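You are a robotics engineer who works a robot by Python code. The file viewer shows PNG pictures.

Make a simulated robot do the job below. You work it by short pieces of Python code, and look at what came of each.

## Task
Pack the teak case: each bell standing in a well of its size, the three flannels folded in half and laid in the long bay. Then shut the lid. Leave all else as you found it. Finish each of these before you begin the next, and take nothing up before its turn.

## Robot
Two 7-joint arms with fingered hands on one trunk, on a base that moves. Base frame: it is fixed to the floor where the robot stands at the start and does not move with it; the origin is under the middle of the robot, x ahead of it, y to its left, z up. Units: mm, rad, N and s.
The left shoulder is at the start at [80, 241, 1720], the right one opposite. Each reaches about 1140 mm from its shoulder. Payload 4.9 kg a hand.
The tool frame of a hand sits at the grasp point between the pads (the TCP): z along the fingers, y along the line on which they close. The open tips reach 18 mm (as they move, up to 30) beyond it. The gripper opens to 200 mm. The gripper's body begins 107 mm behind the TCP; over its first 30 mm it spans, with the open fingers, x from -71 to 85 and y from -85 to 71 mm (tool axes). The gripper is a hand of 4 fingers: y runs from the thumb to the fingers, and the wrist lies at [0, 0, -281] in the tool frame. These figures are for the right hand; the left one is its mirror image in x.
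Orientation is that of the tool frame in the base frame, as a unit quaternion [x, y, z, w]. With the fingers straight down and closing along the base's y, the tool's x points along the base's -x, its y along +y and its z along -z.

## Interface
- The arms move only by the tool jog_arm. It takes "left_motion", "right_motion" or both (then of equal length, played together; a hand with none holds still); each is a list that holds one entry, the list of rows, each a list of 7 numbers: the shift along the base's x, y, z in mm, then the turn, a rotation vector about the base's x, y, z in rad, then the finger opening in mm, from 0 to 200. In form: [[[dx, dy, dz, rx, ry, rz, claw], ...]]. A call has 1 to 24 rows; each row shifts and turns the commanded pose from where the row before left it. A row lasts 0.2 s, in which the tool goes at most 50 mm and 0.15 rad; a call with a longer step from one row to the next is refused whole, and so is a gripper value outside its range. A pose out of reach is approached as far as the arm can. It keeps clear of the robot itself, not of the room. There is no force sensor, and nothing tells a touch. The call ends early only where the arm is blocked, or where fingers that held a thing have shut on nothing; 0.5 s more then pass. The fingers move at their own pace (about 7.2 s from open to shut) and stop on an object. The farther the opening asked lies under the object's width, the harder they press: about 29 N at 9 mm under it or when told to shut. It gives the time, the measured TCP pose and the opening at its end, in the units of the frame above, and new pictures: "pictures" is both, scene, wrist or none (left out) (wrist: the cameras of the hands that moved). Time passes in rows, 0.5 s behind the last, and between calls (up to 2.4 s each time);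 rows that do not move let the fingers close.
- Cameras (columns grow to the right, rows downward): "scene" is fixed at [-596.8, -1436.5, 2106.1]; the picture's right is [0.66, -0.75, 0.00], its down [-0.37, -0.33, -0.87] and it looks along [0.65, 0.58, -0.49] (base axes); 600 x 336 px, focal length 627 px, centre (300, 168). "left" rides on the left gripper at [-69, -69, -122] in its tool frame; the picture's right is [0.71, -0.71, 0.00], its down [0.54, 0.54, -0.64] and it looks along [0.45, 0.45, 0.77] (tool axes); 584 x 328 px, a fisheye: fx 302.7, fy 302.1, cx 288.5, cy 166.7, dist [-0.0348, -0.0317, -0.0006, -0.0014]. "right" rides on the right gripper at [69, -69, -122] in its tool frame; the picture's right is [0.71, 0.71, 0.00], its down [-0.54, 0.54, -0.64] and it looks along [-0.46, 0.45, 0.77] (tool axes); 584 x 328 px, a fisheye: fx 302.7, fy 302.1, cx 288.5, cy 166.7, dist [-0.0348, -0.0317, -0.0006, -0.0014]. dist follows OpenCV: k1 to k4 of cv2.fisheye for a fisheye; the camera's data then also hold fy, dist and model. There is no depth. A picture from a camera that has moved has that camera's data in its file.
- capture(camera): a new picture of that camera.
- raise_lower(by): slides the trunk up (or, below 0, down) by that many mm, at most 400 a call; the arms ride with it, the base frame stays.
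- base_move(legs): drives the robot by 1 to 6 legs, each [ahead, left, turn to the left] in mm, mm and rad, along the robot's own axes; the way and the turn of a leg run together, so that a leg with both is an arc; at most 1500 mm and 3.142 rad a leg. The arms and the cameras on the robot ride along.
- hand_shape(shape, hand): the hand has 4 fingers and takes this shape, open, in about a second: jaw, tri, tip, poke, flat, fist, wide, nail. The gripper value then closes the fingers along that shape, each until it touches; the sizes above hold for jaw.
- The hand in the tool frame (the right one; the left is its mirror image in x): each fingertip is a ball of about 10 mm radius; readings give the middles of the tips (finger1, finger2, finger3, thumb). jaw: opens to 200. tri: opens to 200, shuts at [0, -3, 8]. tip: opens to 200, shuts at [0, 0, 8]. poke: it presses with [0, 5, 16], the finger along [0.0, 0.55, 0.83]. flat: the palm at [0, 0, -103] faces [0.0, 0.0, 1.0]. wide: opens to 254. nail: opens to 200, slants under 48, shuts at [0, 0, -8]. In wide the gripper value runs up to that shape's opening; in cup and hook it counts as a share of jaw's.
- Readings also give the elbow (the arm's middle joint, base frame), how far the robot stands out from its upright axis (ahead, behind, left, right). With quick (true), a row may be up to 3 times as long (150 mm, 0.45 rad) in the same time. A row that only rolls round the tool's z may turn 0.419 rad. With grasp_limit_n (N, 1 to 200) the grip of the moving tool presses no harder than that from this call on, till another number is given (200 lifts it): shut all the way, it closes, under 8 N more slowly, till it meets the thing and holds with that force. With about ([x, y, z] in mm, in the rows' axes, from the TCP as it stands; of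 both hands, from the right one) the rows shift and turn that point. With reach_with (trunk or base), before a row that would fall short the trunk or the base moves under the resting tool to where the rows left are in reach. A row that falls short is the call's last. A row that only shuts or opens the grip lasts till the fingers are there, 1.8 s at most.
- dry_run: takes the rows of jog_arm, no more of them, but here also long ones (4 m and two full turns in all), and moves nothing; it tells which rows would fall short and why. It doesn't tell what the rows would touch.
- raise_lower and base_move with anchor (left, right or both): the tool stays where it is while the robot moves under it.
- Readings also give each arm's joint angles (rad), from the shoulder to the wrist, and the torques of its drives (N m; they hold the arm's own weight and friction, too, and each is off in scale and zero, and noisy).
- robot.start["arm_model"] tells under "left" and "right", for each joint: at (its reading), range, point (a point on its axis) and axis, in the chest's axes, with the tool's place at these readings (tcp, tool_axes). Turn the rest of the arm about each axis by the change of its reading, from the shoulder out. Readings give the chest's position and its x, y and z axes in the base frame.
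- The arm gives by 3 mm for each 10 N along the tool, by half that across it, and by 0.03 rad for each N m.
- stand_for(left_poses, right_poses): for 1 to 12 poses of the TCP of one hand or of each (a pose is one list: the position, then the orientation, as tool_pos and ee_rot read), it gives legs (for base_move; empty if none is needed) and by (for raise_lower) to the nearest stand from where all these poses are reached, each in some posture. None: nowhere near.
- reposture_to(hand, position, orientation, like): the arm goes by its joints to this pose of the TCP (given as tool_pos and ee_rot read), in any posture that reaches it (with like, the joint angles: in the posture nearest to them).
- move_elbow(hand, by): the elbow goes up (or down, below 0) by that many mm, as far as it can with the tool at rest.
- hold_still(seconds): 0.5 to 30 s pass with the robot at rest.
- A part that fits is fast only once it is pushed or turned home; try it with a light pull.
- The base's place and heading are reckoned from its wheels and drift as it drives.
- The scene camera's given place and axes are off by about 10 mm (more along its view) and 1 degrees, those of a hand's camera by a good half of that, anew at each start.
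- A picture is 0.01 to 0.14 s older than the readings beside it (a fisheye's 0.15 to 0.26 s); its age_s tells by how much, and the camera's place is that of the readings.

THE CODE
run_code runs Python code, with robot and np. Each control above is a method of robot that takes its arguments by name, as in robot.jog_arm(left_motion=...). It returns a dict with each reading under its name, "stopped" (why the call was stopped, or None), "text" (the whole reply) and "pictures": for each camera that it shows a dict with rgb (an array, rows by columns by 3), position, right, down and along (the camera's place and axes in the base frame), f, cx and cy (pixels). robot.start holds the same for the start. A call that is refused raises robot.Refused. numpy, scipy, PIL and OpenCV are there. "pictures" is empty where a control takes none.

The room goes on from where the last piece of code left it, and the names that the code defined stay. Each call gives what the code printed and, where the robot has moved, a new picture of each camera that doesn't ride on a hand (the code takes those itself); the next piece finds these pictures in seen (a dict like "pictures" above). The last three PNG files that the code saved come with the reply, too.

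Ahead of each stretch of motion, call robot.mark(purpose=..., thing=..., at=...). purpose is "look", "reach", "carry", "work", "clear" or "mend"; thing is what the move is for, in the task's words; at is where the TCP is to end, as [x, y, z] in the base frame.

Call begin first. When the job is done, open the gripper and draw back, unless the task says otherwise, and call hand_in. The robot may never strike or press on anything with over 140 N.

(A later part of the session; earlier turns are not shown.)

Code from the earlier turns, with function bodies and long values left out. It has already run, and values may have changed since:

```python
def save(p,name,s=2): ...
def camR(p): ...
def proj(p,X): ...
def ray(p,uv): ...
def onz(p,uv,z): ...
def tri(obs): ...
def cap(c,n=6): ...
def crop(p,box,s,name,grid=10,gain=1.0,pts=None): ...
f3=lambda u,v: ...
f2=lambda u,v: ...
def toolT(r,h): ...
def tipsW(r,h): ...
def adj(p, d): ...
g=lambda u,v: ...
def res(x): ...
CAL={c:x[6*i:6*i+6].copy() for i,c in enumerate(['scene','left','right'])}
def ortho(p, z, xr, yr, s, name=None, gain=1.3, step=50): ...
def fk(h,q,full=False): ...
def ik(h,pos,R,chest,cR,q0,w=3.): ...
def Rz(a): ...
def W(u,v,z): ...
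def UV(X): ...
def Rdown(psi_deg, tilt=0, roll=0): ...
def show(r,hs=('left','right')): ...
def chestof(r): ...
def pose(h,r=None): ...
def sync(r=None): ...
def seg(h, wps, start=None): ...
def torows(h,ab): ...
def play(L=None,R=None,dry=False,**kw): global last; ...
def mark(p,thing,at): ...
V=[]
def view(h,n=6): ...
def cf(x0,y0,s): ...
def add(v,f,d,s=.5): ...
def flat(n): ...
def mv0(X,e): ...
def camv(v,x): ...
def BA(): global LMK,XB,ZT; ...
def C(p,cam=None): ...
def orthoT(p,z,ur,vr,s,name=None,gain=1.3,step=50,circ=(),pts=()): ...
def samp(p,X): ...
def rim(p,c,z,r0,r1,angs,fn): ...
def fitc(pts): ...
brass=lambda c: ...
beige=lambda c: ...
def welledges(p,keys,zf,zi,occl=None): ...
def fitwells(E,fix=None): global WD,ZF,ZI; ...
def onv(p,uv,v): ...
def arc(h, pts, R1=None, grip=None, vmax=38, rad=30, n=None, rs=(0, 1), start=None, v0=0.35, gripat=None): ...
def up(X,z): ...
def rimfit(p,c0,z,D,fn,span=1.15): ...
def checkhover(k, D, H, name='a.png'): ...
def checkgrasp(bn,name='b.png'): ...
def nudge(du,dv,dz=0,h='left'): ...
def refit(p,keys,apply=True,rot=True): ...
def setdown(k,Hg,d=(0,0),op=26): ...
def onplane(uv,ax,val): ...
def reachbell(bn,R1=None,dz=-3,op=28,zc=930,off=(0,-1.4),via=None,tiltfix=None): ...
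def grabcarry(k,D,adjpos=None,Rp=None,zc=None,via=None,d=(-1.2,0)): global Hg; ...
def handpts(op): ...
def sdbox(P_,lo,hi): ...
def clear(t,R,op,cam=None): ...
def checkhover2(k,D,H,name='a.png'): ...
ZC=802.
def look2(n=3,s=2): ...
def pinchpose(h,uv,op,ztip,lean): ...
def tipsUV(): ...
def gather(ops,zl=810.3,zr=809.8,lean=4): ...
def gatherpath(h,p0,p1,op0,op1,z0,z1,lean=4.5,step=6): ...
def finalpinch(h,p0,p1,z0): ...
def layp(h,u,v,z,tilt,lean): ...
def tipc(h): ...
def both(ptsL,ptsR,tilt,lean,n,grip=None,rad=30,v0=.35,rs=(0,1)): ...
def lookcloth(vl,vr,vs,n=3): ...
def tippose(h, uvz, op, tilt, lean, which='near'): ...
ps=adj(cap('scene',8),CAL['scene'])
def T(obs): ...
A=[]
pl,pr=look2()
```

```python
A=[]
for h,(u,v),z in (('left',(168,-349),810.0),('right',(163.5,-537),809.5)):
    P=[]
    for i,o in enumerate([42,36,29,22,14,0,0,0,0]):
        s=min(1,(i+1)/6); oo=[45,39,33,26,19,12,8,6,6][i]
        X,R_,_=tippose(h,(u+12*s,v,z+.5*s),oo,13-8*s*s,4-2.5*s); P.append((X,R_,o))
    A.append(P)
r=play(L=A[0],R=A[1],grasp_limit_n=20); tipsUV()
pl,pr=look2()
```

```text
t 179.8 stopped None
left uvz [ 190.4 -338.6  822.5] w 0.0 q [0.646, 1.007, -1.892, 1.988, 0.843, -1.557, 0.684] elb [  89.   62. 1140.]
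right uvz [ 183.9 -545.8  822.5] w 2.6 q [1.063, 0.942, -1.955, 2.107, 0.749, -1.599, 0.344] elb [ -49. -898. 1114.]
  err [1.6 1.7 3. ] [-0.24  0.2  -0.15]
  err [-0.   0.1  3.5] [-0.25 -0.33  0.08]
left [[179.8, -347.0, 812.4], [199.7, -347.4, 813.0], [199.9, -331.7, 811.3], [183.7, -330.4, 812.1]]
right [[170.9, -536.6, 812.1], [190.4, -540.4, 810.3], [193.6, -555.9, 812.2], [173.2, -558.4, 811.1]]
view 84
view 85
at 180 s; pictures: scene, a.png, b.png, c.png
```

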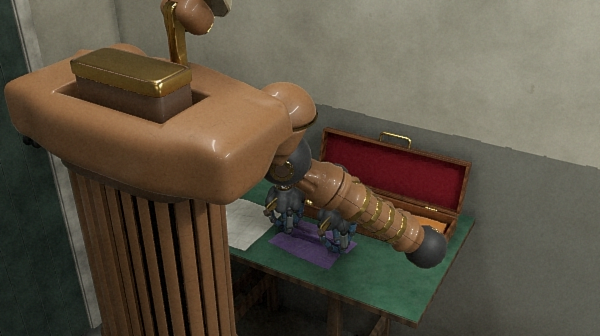

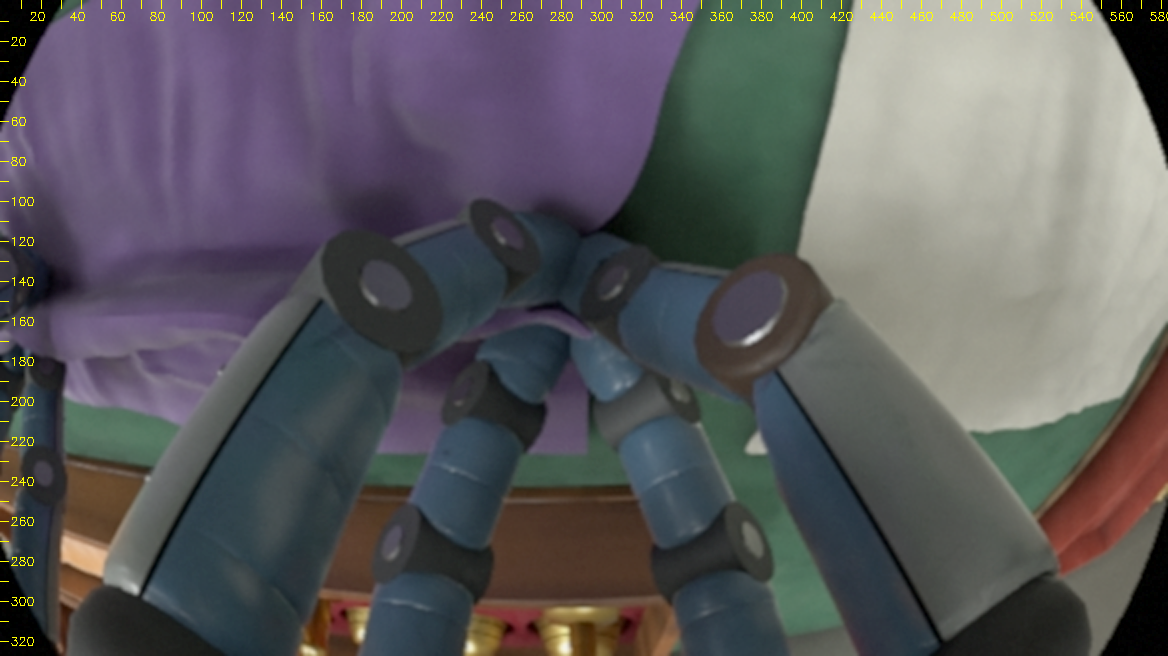

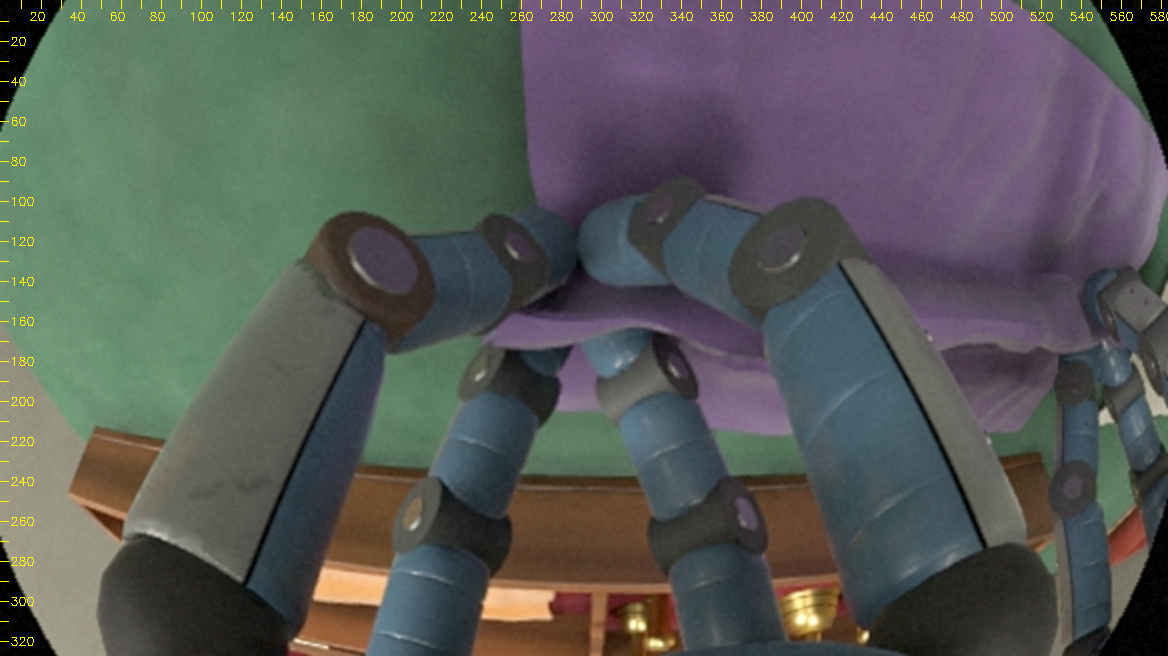

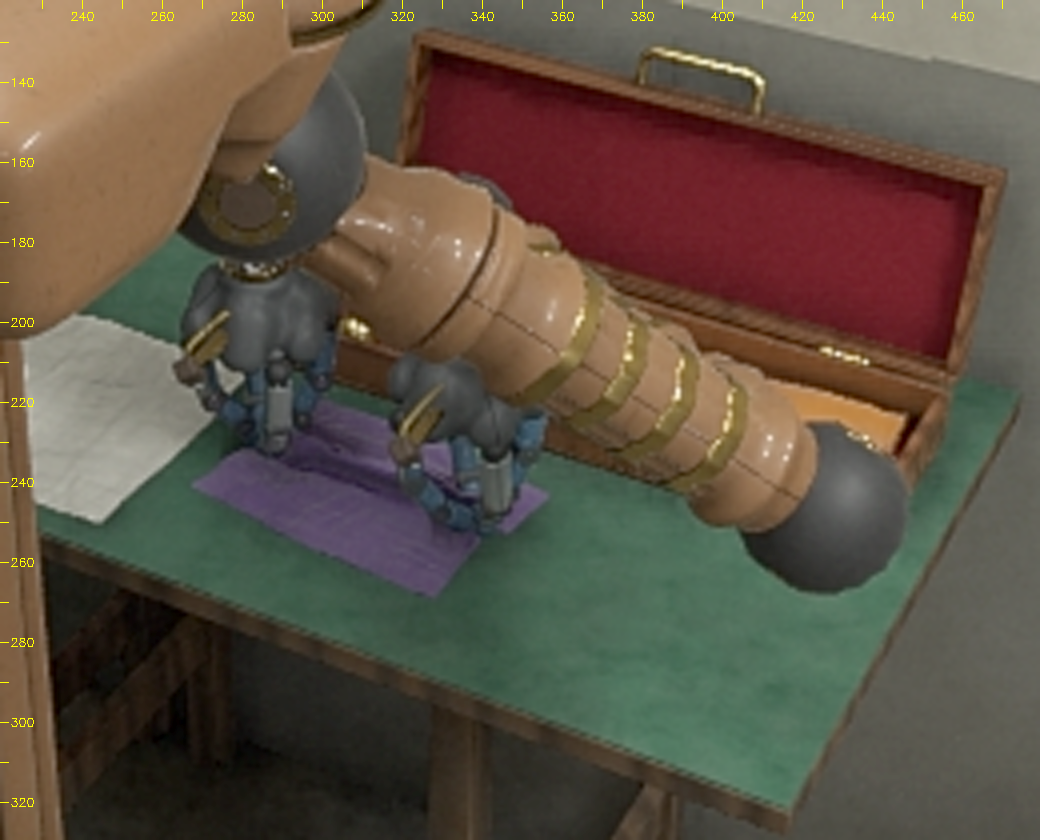

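```python
ps=adj(cap('scene',8),CAL['scene'])
for uv in [(267.5,240.5),(328,268.5),(356.5,243)]: print('S',uv,UV(onz(ps,uv,ZC)).round(1))
for uv in [(293,226),(200,226)]: print('L',uv,UV(onz(pl,uv,ZC)).round(1))
for uv in [(280,205),(380,215)]: print('R',uv,UV(onz(pr,uv,ZC)).round(1))
L,R=both([(190,-338.5,850),(193,-338.5,922)],[(186,-544,850),(191,-542.5,922)],4,2,n=7)
mark('carry','purple flannel',L[-1][0])
r=play(L=L,R=R); tipsUV()
pl,pr=look2()
```

```text
S (267.5, 240.5) [ 111.5 -310.1  802. ]
S (328, 268.5) [  83.4 -556.4  802. ]
S (356.5, 243) [ 247.2 -578.3  802. ]
L (293, 226) [ 274.7 -334.1  802. ]
L (200, 226) [ 274.5 -404.3  802. ]
R (280, 205) [ 253.5 -555.5  802. ]
R (380, 215) [ 265.4 -478.4  802. ]
t 182.2 stopped None
left uvz [ 193.7 -337.4  930.7] w 0.0 q [0.614, 1.098, -1.719, 2.114, 1.019, -1.724, 0.731] elb [ 116.   64. 1181.]
right uvz [ 189.6 -542.6  929.8] w 0.7 q [0.977, 1.072, -1.775, 2.231, 0.969, -1.733, 0.443] elb [  -3. -909. 1169.]
  err [1.  1.6 0.7] [-0.04  0.16 -0.15]
  err [-0.7 -0.6 -0.2] [ 0.02 -0.25 -0.01]
left [[184.6, -344.3, 919.8], [203.7, -344.6, 919.5], [203.8, -330.1, 921.2], [188.8, -332.4, 922.3]]
right [[177.6, -533.3, 919.8], [197.0, -536.2, 920.0], [200.0, -549.8, 918.7], [181.4, -552.8, 920.7]]
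view 86
view 87
at 183 s; pictures: scene, a.png, b.png, c.png
```

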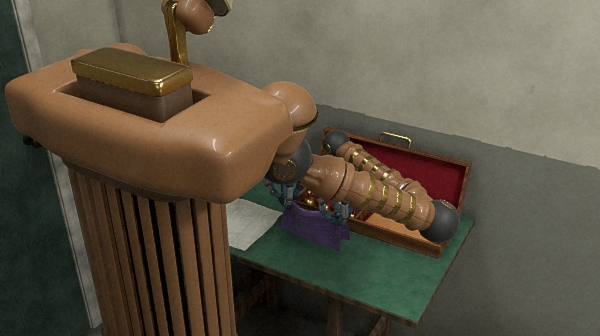

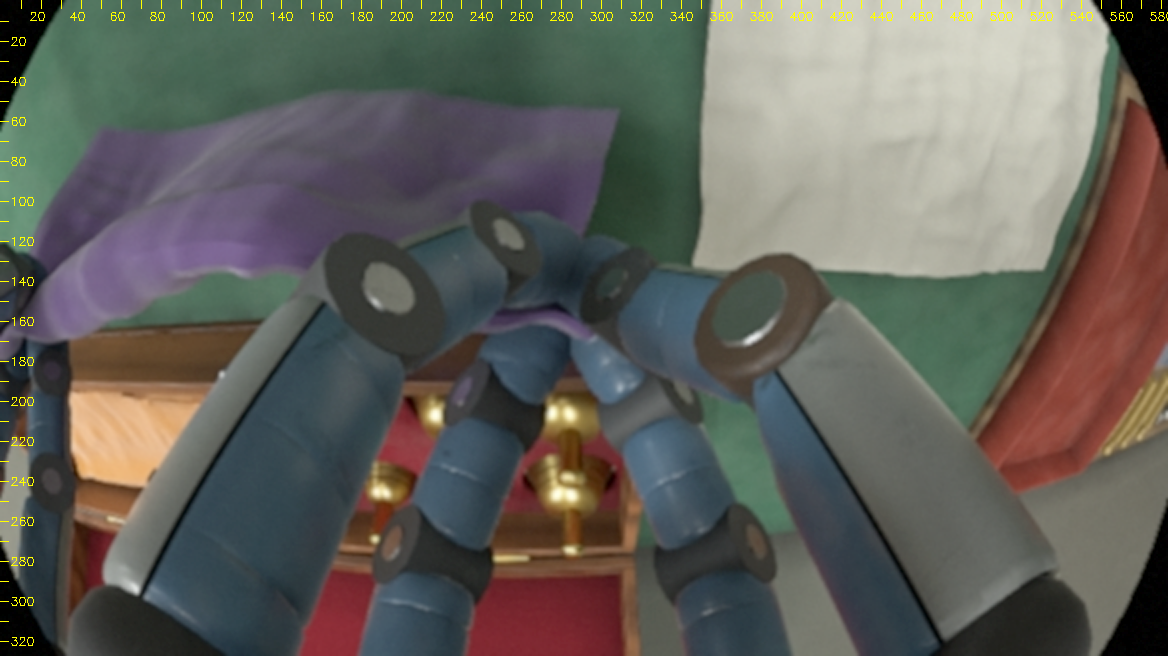

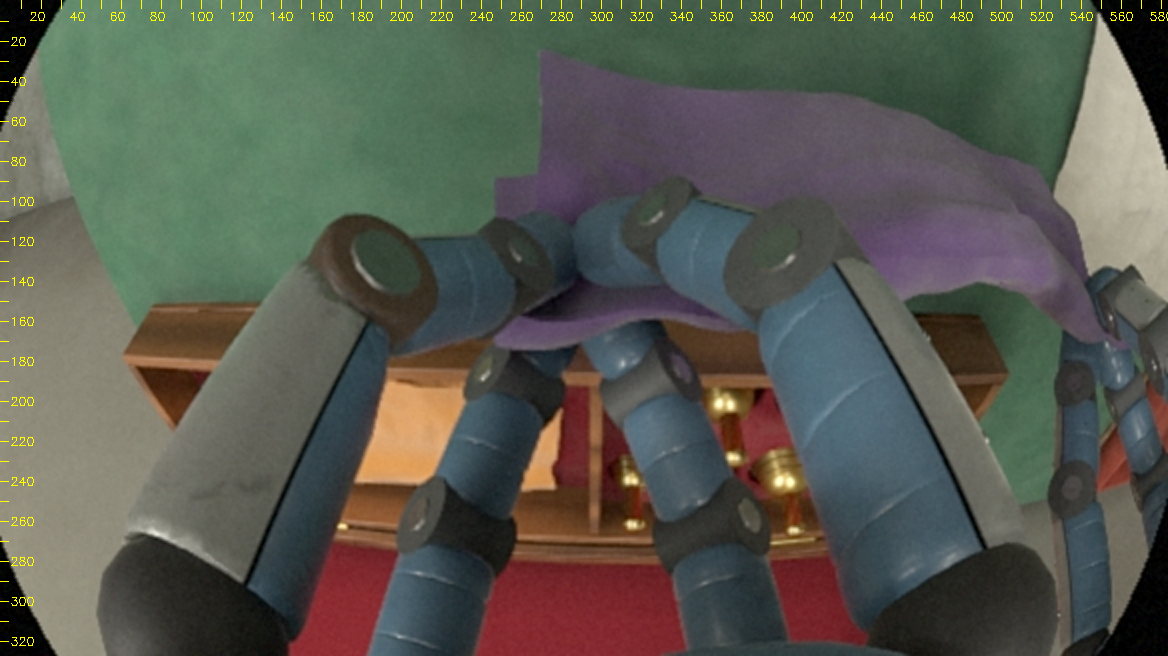

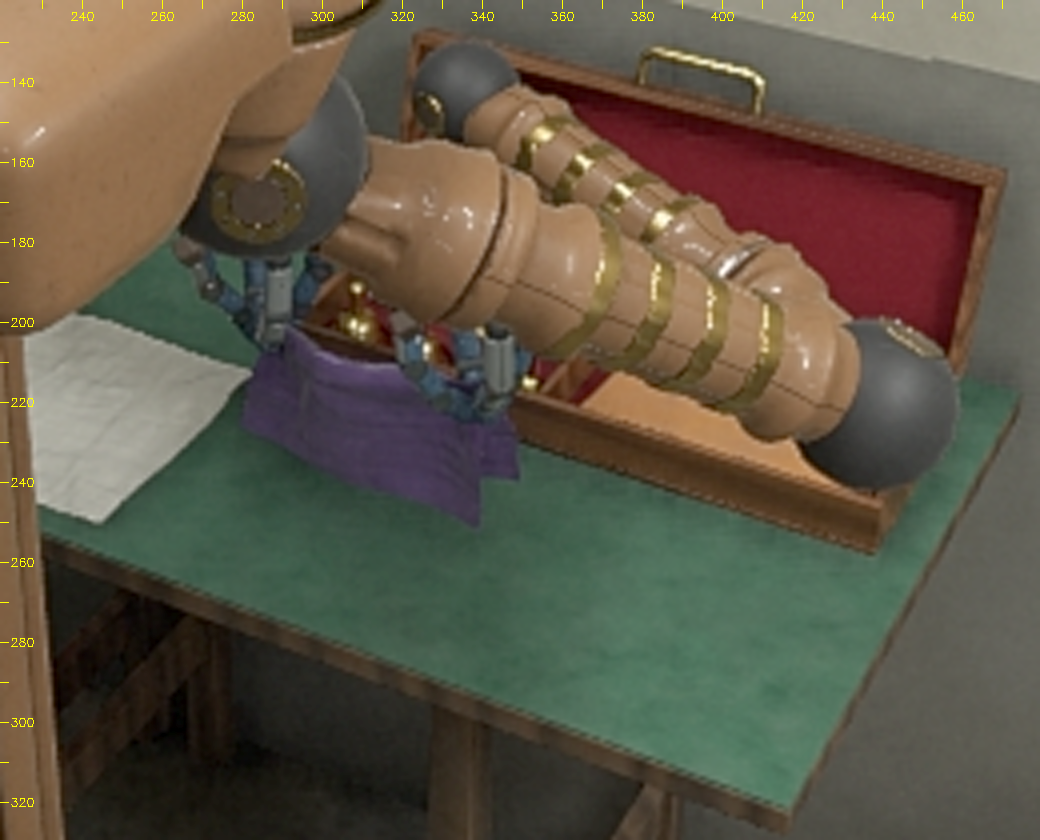

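```python
ps=adj(cap('scene',8),CAL['scene'])
T([(pr,(270,25)),(ps,(339.5,251))]); T([(pr,(247,89)),(ps,(349.5,239.5))]); T([(pl,(309,54)),(ps,(280,225))])
T([(pr,(270,25)),(pl,(50,64))])
crop(ps,(265,190,365,260),10,'a.png',gain=1.5)
for uv in [(276,243),(278,190),(200,190),(180,241)]: print(uv,UV(onz(pr,uv,815)).round(1))
```

```text
[ 155.  -560.4  824.7] [[-0.0, 0.0], [-0.0, 0.0]]
[ 195.8 -576.2  850.6] [[0.5, -0.8], [0.2, -0.1]]
[ 182.9 -316.3  823.6] [[-0.2, 0.1], [-0.0, 0.0]]
[ 159.2 -561.3  816.5] [[-0.0, 1.9], [-0.1, -1.4]]
(276, 243) [ 470.3 -568.1  815. ]
(278, 190) [ 350.  -560.9  815. ]
(200, 190) [ 354.6 -656.2  815. ]
(180, 241) [ 483.9 -723.   815. ]
at 183 s; pictures: a.png
```

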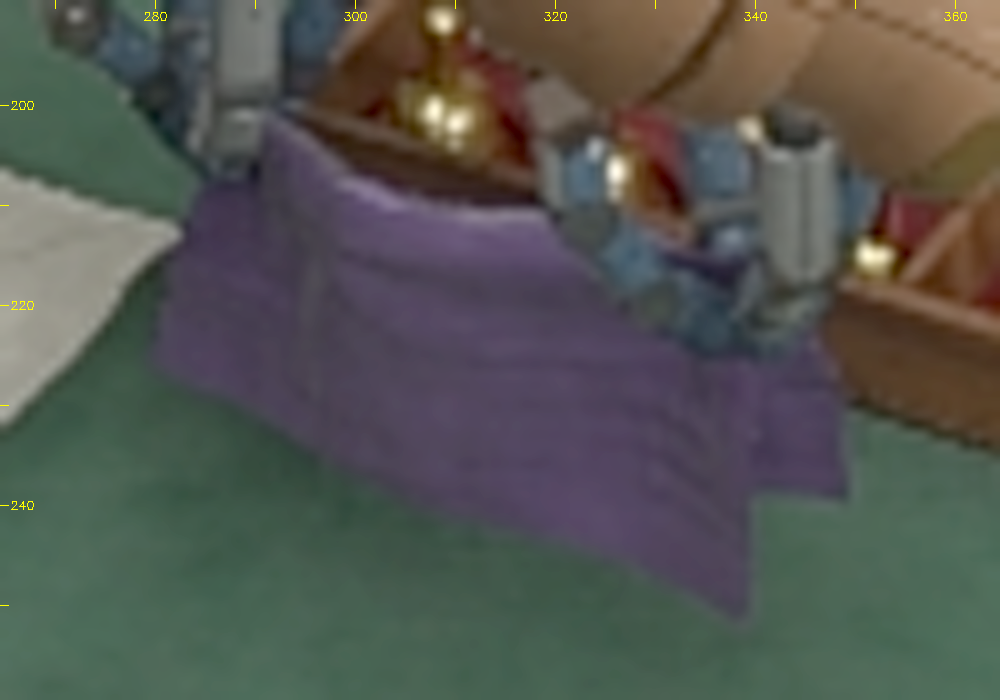

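```python
for h,p in (('left',(430,-586,849)),('right',(432,-786,850))):
    X,R_=layp(h,*p,4,4); print(h,clear(X,R_,6,h),clear(X,R_,42,h))
L,R=both([(250,-584,924),(333,-584,912)],[(250,-787,924),(333,-787,912)],4,2,n=14,rad=60)
mark('carry','purple flannel',layp('left',430,-586,849,4,4)[0])
r=play(L=L,R=R); tipsUV()
pl,pr=look2()
```

```text
left {'wall': 108.2, 'lid': 25.4, 'left': 237.4, 'front': 72.2, 'back': 20.5, 'right': 192.8, 'div': 15.9} {'wall': 101.8, 'lid': 17.3, 'left': 231.2, 'front': 65.0, 'back': 11.7, 'right': 186.4, 'div': 8.4}
right {'wall': 106.2, 'lid': 23.9, 'left': 426.7, 'front': 74.4, 'back': 19.4, 'right': 16.2, 'div': 190.4} {'wall': 99.8, 'lid': 15.8, 'left': 420.3, 'front': 67.2, 'back': 11.0, 'right': 8.4, 'div': 184.1}
t 186.8 stopped None
left uvz [ 333.4 -583.1  919.8] w 0.0 q [-0.059, 1.176, -1.45, 1.271, 1.084, -1.578, 0.546] elb [ 175. -198. 1223.]
right uvz [ 331.  -786.8  918.9] w 0.7 q [1.173, 1.215, -1.681, 1.777, 1.126, -1.497, -0.176] elb [ -56. -977. 1230.]
  err [ 0.7  1.3 -0.2] [-0.04  0.16 -0.15]
  err [-1.4 -0.3 -1.1] [ 0.16 -0.17 -0.01]
left [[324.2, -590.0, 908.9], [343.3, -590.4, 908.6], [343.5, -575.8, 910.3], [328.4, -578.2, 911.4]]
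right [[319.0, -777.4, 909.0], [338.4, -780.3, 909.1], [341.4, -793.9, 907.8], [322.8, -796.9, 909.8]]
view 88
view 89
at 187 s; pictures: scene, a.png, b.png, c.png
```

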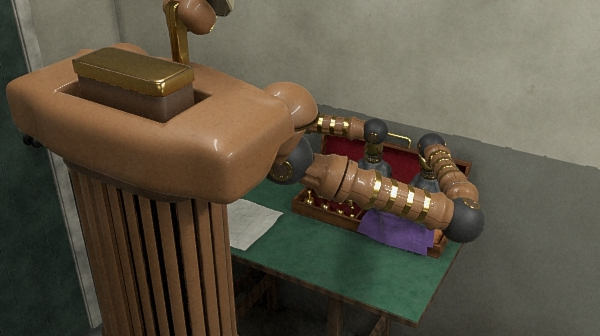

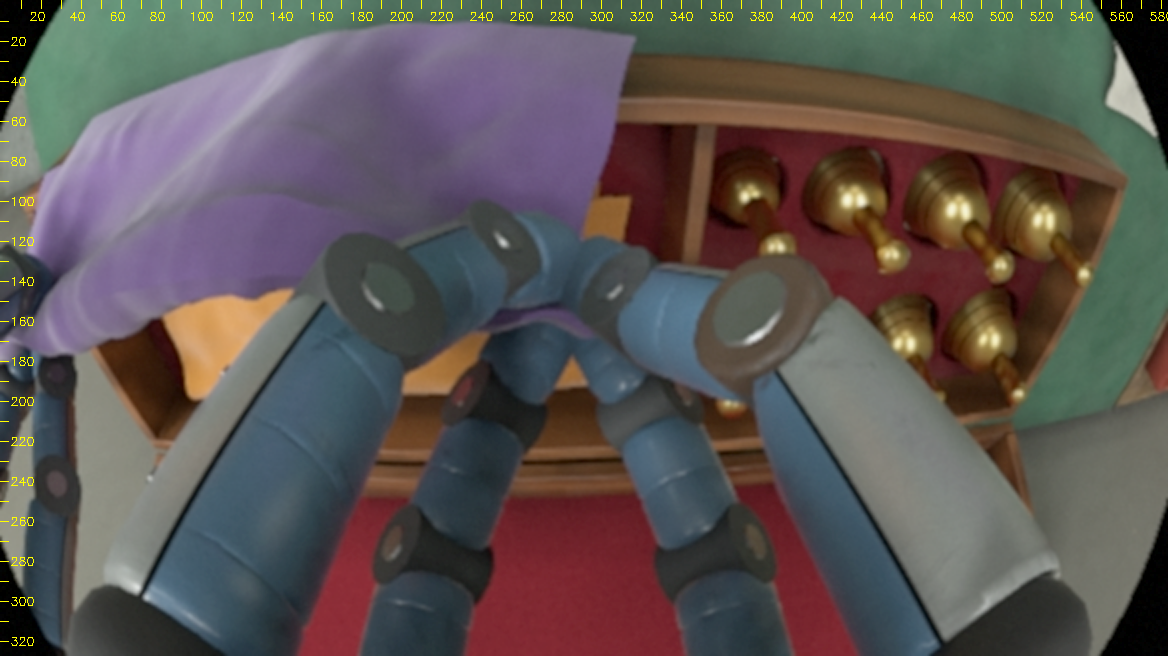

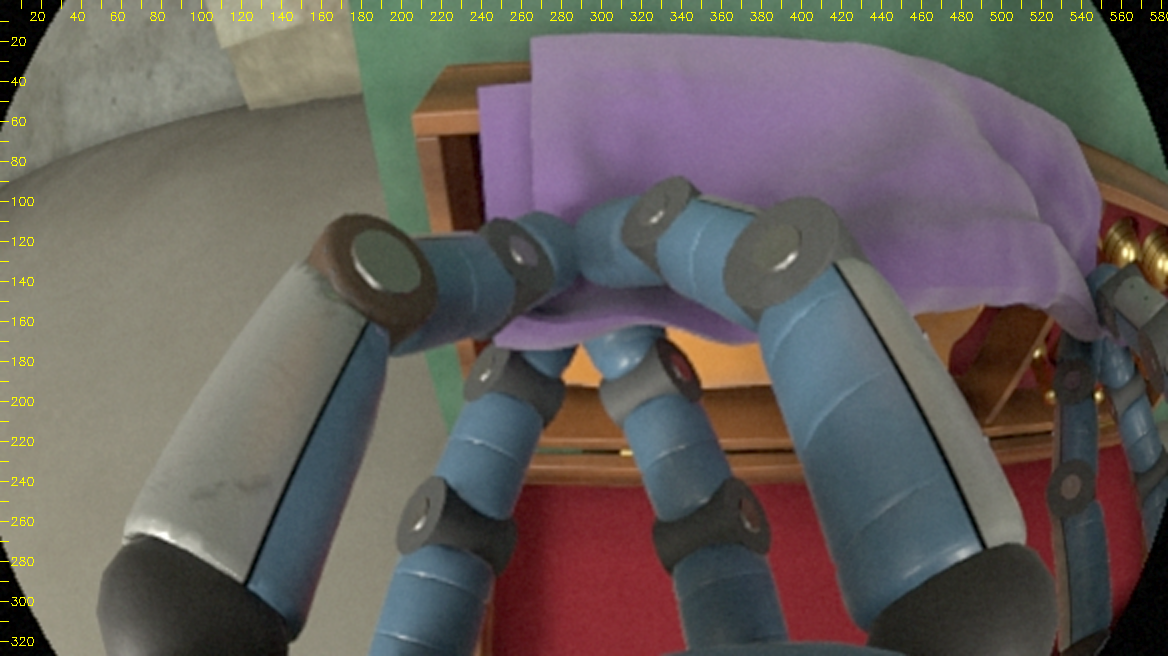

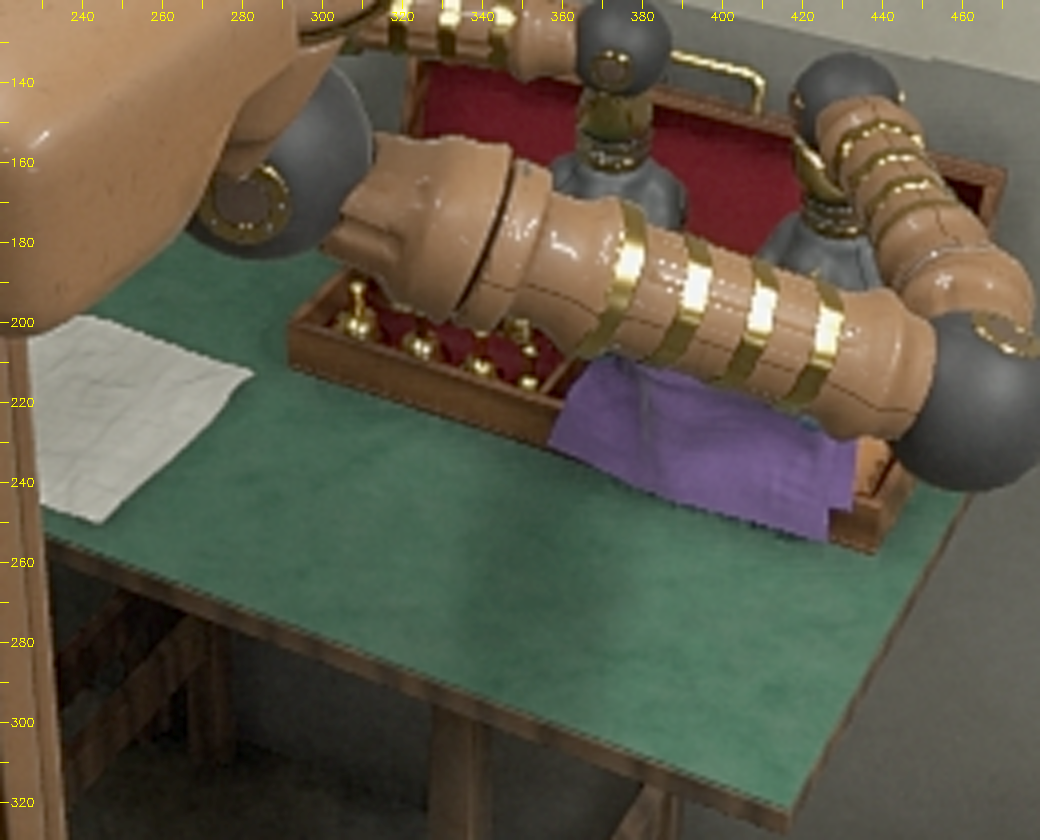

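```python
L,R=both([(378,-585,898),(415,-586,876),(433,-586,849)],[(380,-787,898),(417,-787,876),(435,-786,850)],4,4,n=10,v0=.5)
r=play(L=L,R=R); tipsUV()
pl,pr=look2()
```

```text
t 189.7 stopped None
left uvz [ 433.9 -585.4  855.7] w 0.0 q [-0.291, 1.197, -1.401, 0.656, 1.108, -1.391, 0.208] elb [ 150. -290. 1234.]
right uvz [ 433.1 -786.   856.6] w 0.7 q [0.922, 1.178, -1.648, 1.372, 1.1, -1.391, -0.3] elb [  27. -914. 1216.]
  err [ 1.2  1.5 -1.3] [ 0.1  -0.02 -0.17]
  err [-1.2 -0.8 -1.4] [0.16 0.11 0.17]
left [[424.8, -591.9, 844.5], [443.9, -592.2, 844.3], [444.0, -577.7, 846.5], [429.0, -580.1, 847.5]]
right [[421.0, -777.0, 846.4], [440.5, -779.8, 846.6], [443.5, -793.4, 845.7], [424.9, -796.4, 847.9]]
view 90
view 91
at 190 s; pictures: scene, a.png, b.png, c.png
```

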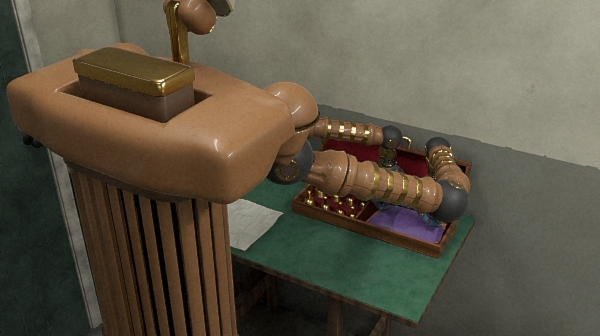

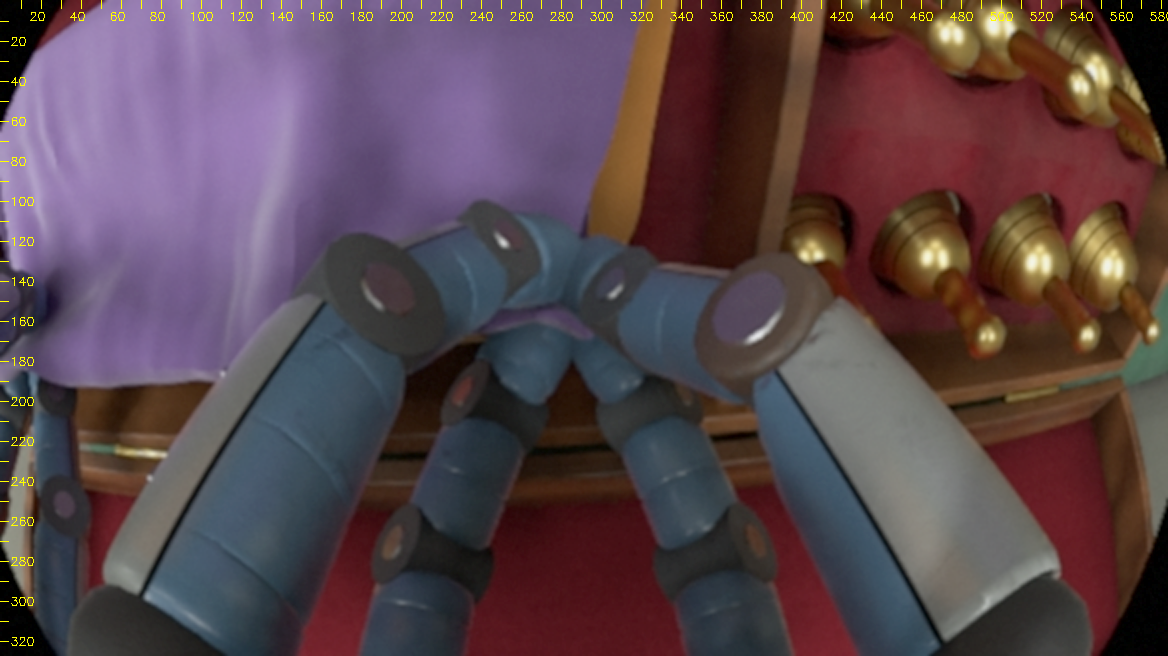

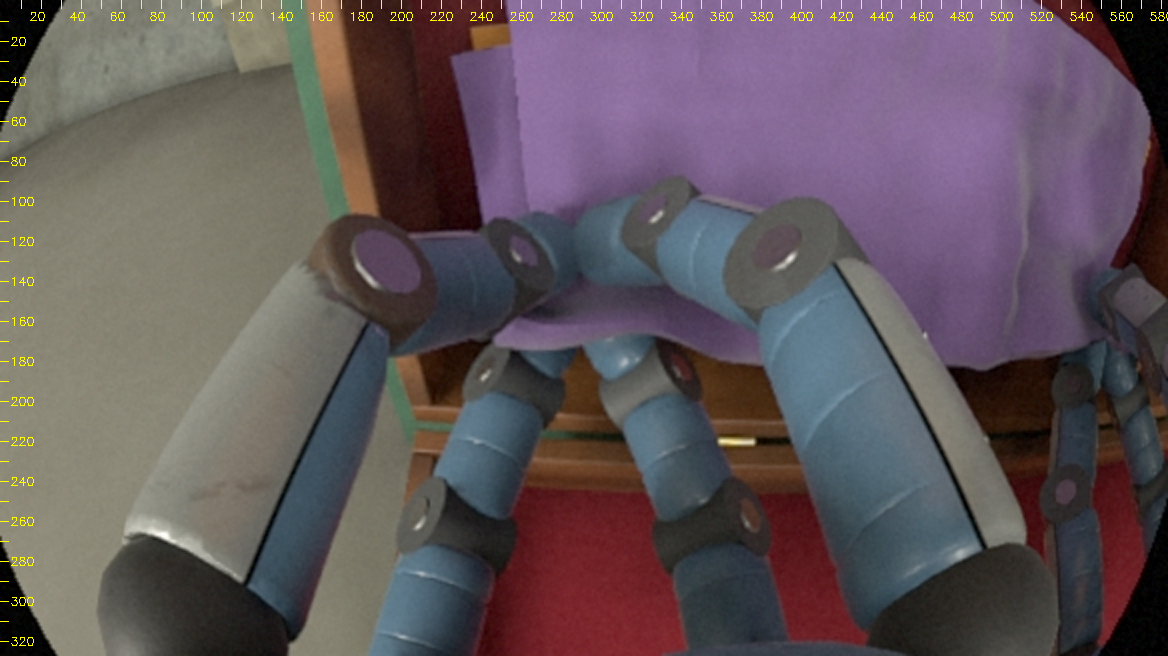

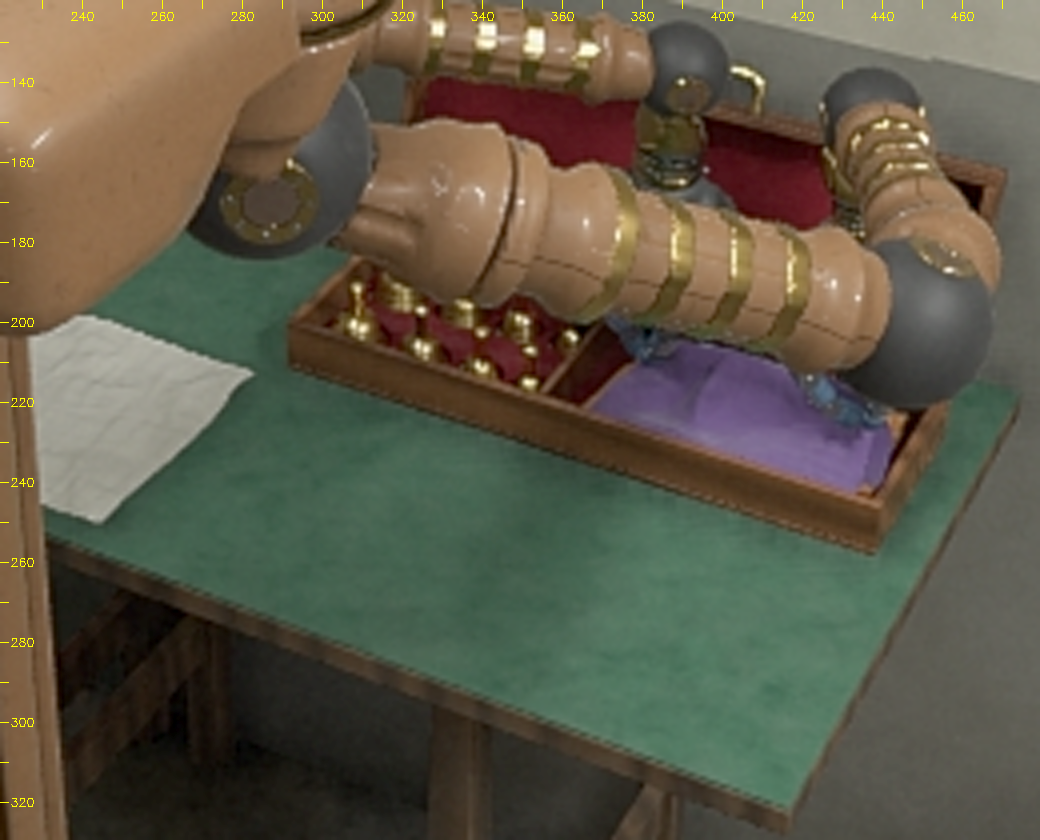

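```python
A=[]
for h in ('left','right'):
    A.append(seg(h,[(nudge(3,0,0,h),None,32,4),(None,None,32,3),(nudge(2,0,25,h),None,32,2,'i'),(nudge(-25,0,70,h),None,32,3,'o')]))
mark('clear','purple flannel',A[0][-1][0])
r=play(L=A[0],R=A[1]); tipsUV()
pl,pr=look2()
```

```text
t 193.9 stopped None
left uvz [ 408.5 -585.6  927.1] w 32.3 q [-0.175, 1.244, -1.417, 0.949, 1.121, -1.532, 0.354] elb [ 174. -246. 1253.]
right uvz [ 407.9 -785.8  927.4] w 32.7 q [0.997, 1.248, -1.62, 1.548, 1.15, -1.491, -0.236] elb [  10. -943. 1247.]
  err [0.9 1.1 0.1] [ 0.1  -0.02 -0.17]
  err [-1.4 -0.7 -0.6] [0.16 0.11 0.17]
left [[390.8, -603.5, 916.3], [427.8, -603.1, 919.8], [428.0, -567.1, 921.8], [390.3, -566.6, 918.7]]
right [[390.1, -767.6, 916.1], [427.2, -767.5, 918.9], [427.5, -804.9, 922.0], [390.3, -804.1, 919.3]]
view 92
view 93
at 194 s; pictures: scene, a.png, b.png, c.png
```

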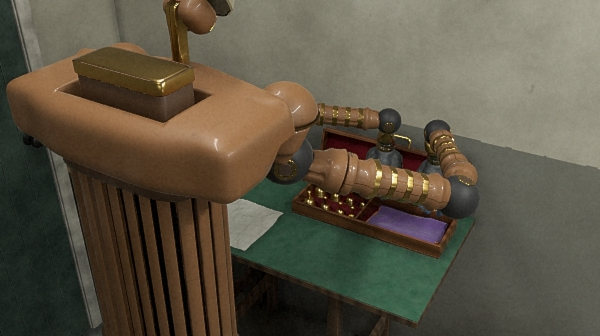

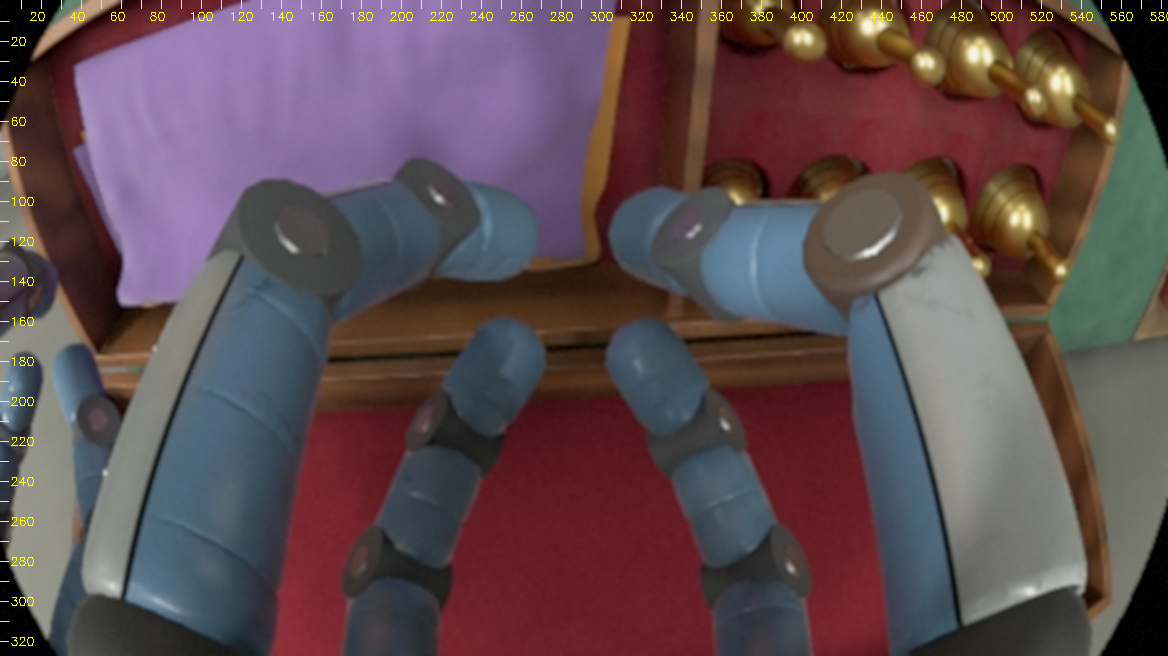

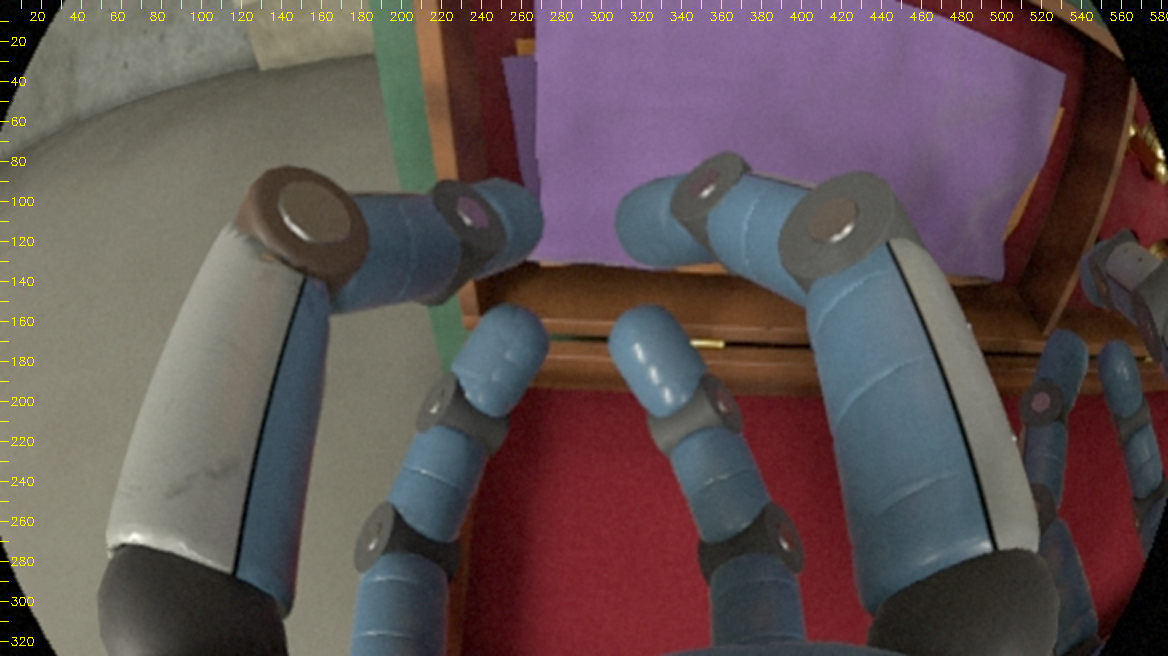

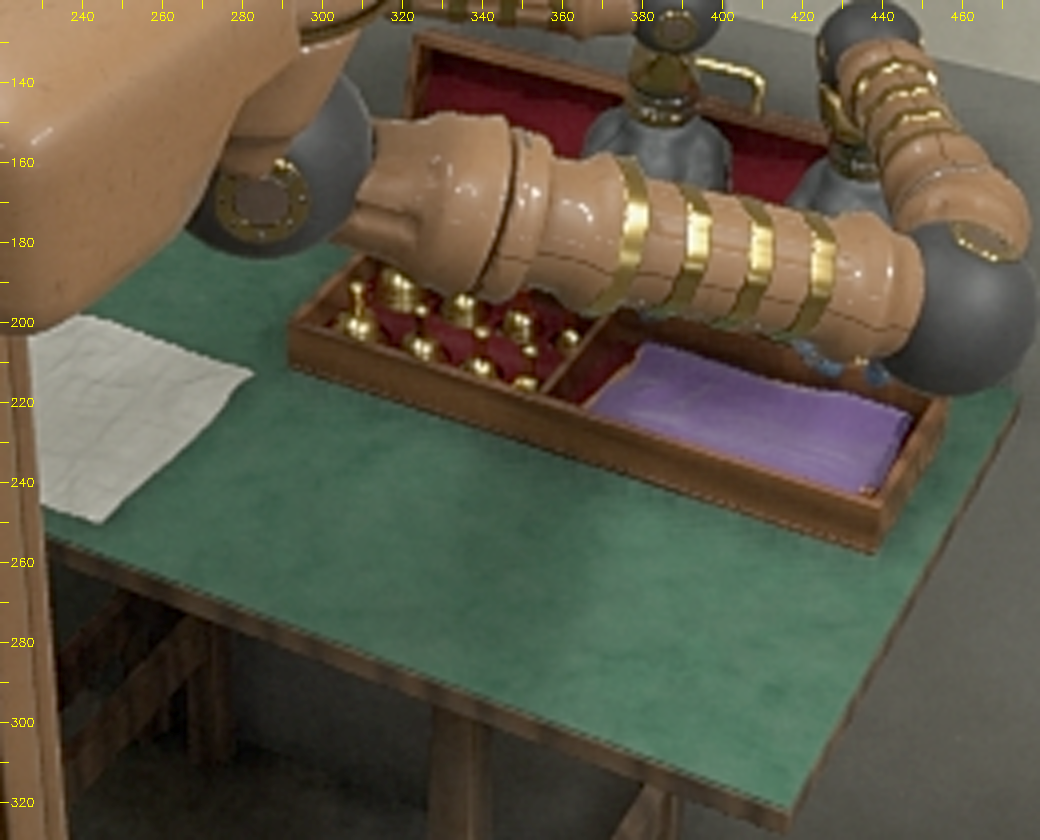

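```python
ps=adj(cap('scene',8),CAL['scene'])
crop(pl,(20,0,120,170),6,'a.png',gain=1.4); crop(pr,(430,0,560,160),6,'b.png',gain=1.4)
print('bottom right corner'); T([(pl,(37,73)),(pr,(251,28))])
print('top right corner', UV(onz(pl,(37,33),814)).round(1))
print('top left corner', UV(onz(pr,(532,37),814)).round(1))
print('fold right'); T([(pl,(60,152)),(pr,(265,130)),(ps,(447.5,223))])
print('fold left'); T([(pl,(291,128)),(pr,(501,138)),(ps,(380,205.5))])
orthoT(ps,ZC,(-20,320),(-400,100),2,'c.png',gain=1.2,step=50);
```

```text
bottom right corner
[ 378.7 -823.8  811.7] [[0.0, 0.2], [0.0, -0.3]]
top right corner [ 335.4 -806.6  814. ]
top left corner [ 343.3 -564.4  814. ]
fold right
[ 467.6 -816.   830.7] [[0.5, -0.1], [-1.7, -0.0], [-0.3, -0.1]]
fold left
[ 461.3 -571.5  826.3] [[2.7, -2.8], [-0.0, 0.2], [0.8, -0.3]]
at 194 s; pictures: a.png, b.png, c.png
```

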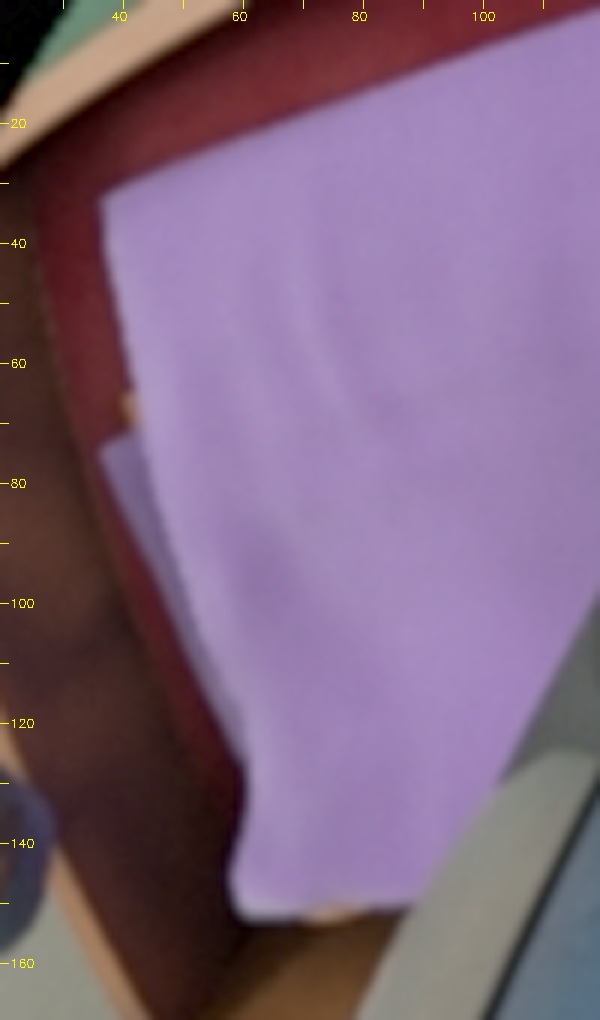

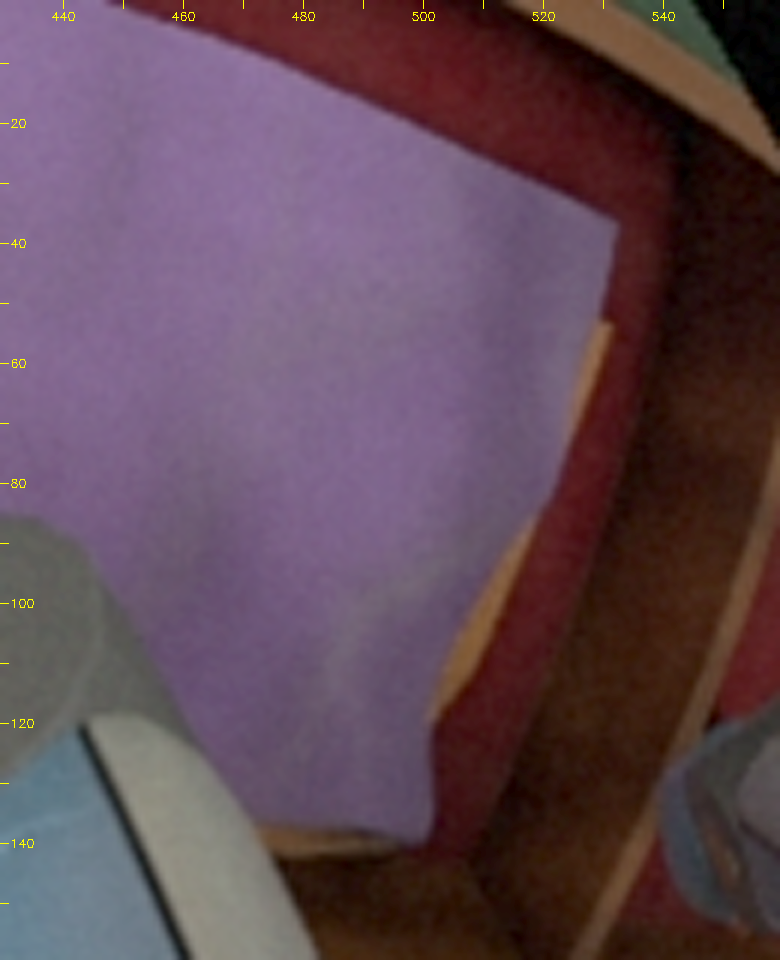

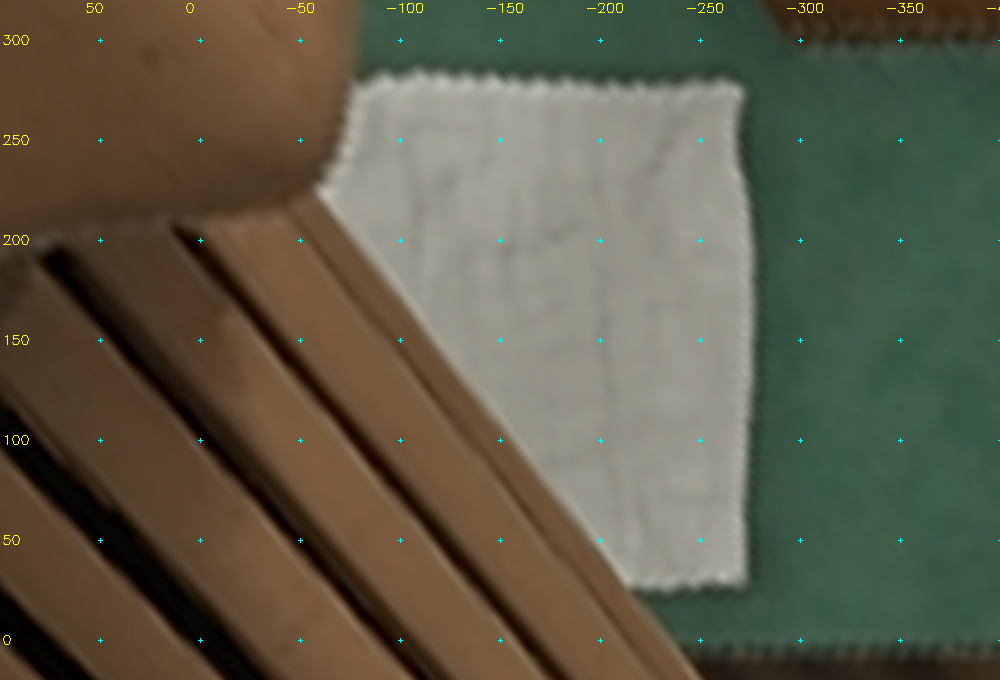

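```python
for i in range(56,94):
    p=V[i]; print(i,p.get('cam',''),UV(p['position']).round(0), end=' | ')
orthoT(pr,811,(330,490),(-850,-740),6,'a.png',gain=1.4,step=10)
orthoT(pl,811,(320,490),(-850,-740),6,'b.png',gain=1.4,step=10);
```

```text
56 right [  42. -847.  951.] | 57 right [  51. -833.  941.] | 58 left [  57. -632.  939.] | 59 right [  52. -828.  943.] | 60 left [  57. -632. 1000.] | 61 right [  51. -829. 1000.] | 62 left [ 229. -592. 1035.] | 63 right [ 229. -784. 1036.] | 64 left [ 333. -598.  967.] | 65 right [ 331. -779.  968.] | 66 left [ 307. -598. 1037.] | 67 right [ 307. -779. 1038.] | 68 left [  56. -307.  964.] | 69 right [  49. -574.  964.] | 70 left [  57. -335.  941.] | 71 right [  49. -545.  941.] | 72 left [  57. -344.  968.] | 73 right [  44. -548.  967.] | 74 left [  60. -300.  946.] | 75 right [  45. -549.  944.] | 76 left [  16. -323.  952.] | 77 right [   8. -558.  951.] | 78 left [  16. -323.  952.] | 79 right [   8. -558.  951.] | 80 left [  65. -322.  928.] | 81 right [  57. -561.  927.] | 82 left [  68. -332.  922.] | 83 right [  60. -551.  921.] | 84 left [  82. -342.  936.] | 85 right [  74. -543.  935.] | 86 left [  89. -341. 1046.] | 87 right [  83. -538. 1044.] | 88 left [ 228. -587. 1035.] | 89 right [ 224. -782. 1034.] | 90 left [ 328. -593.  970.] | 91 right [ 326. -777.  972.] | 92 left [ 303. -593. 1042.] | 93 right [ 301. -777. 1042.] |
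at 194 s; pictures: a.png, b.png
```

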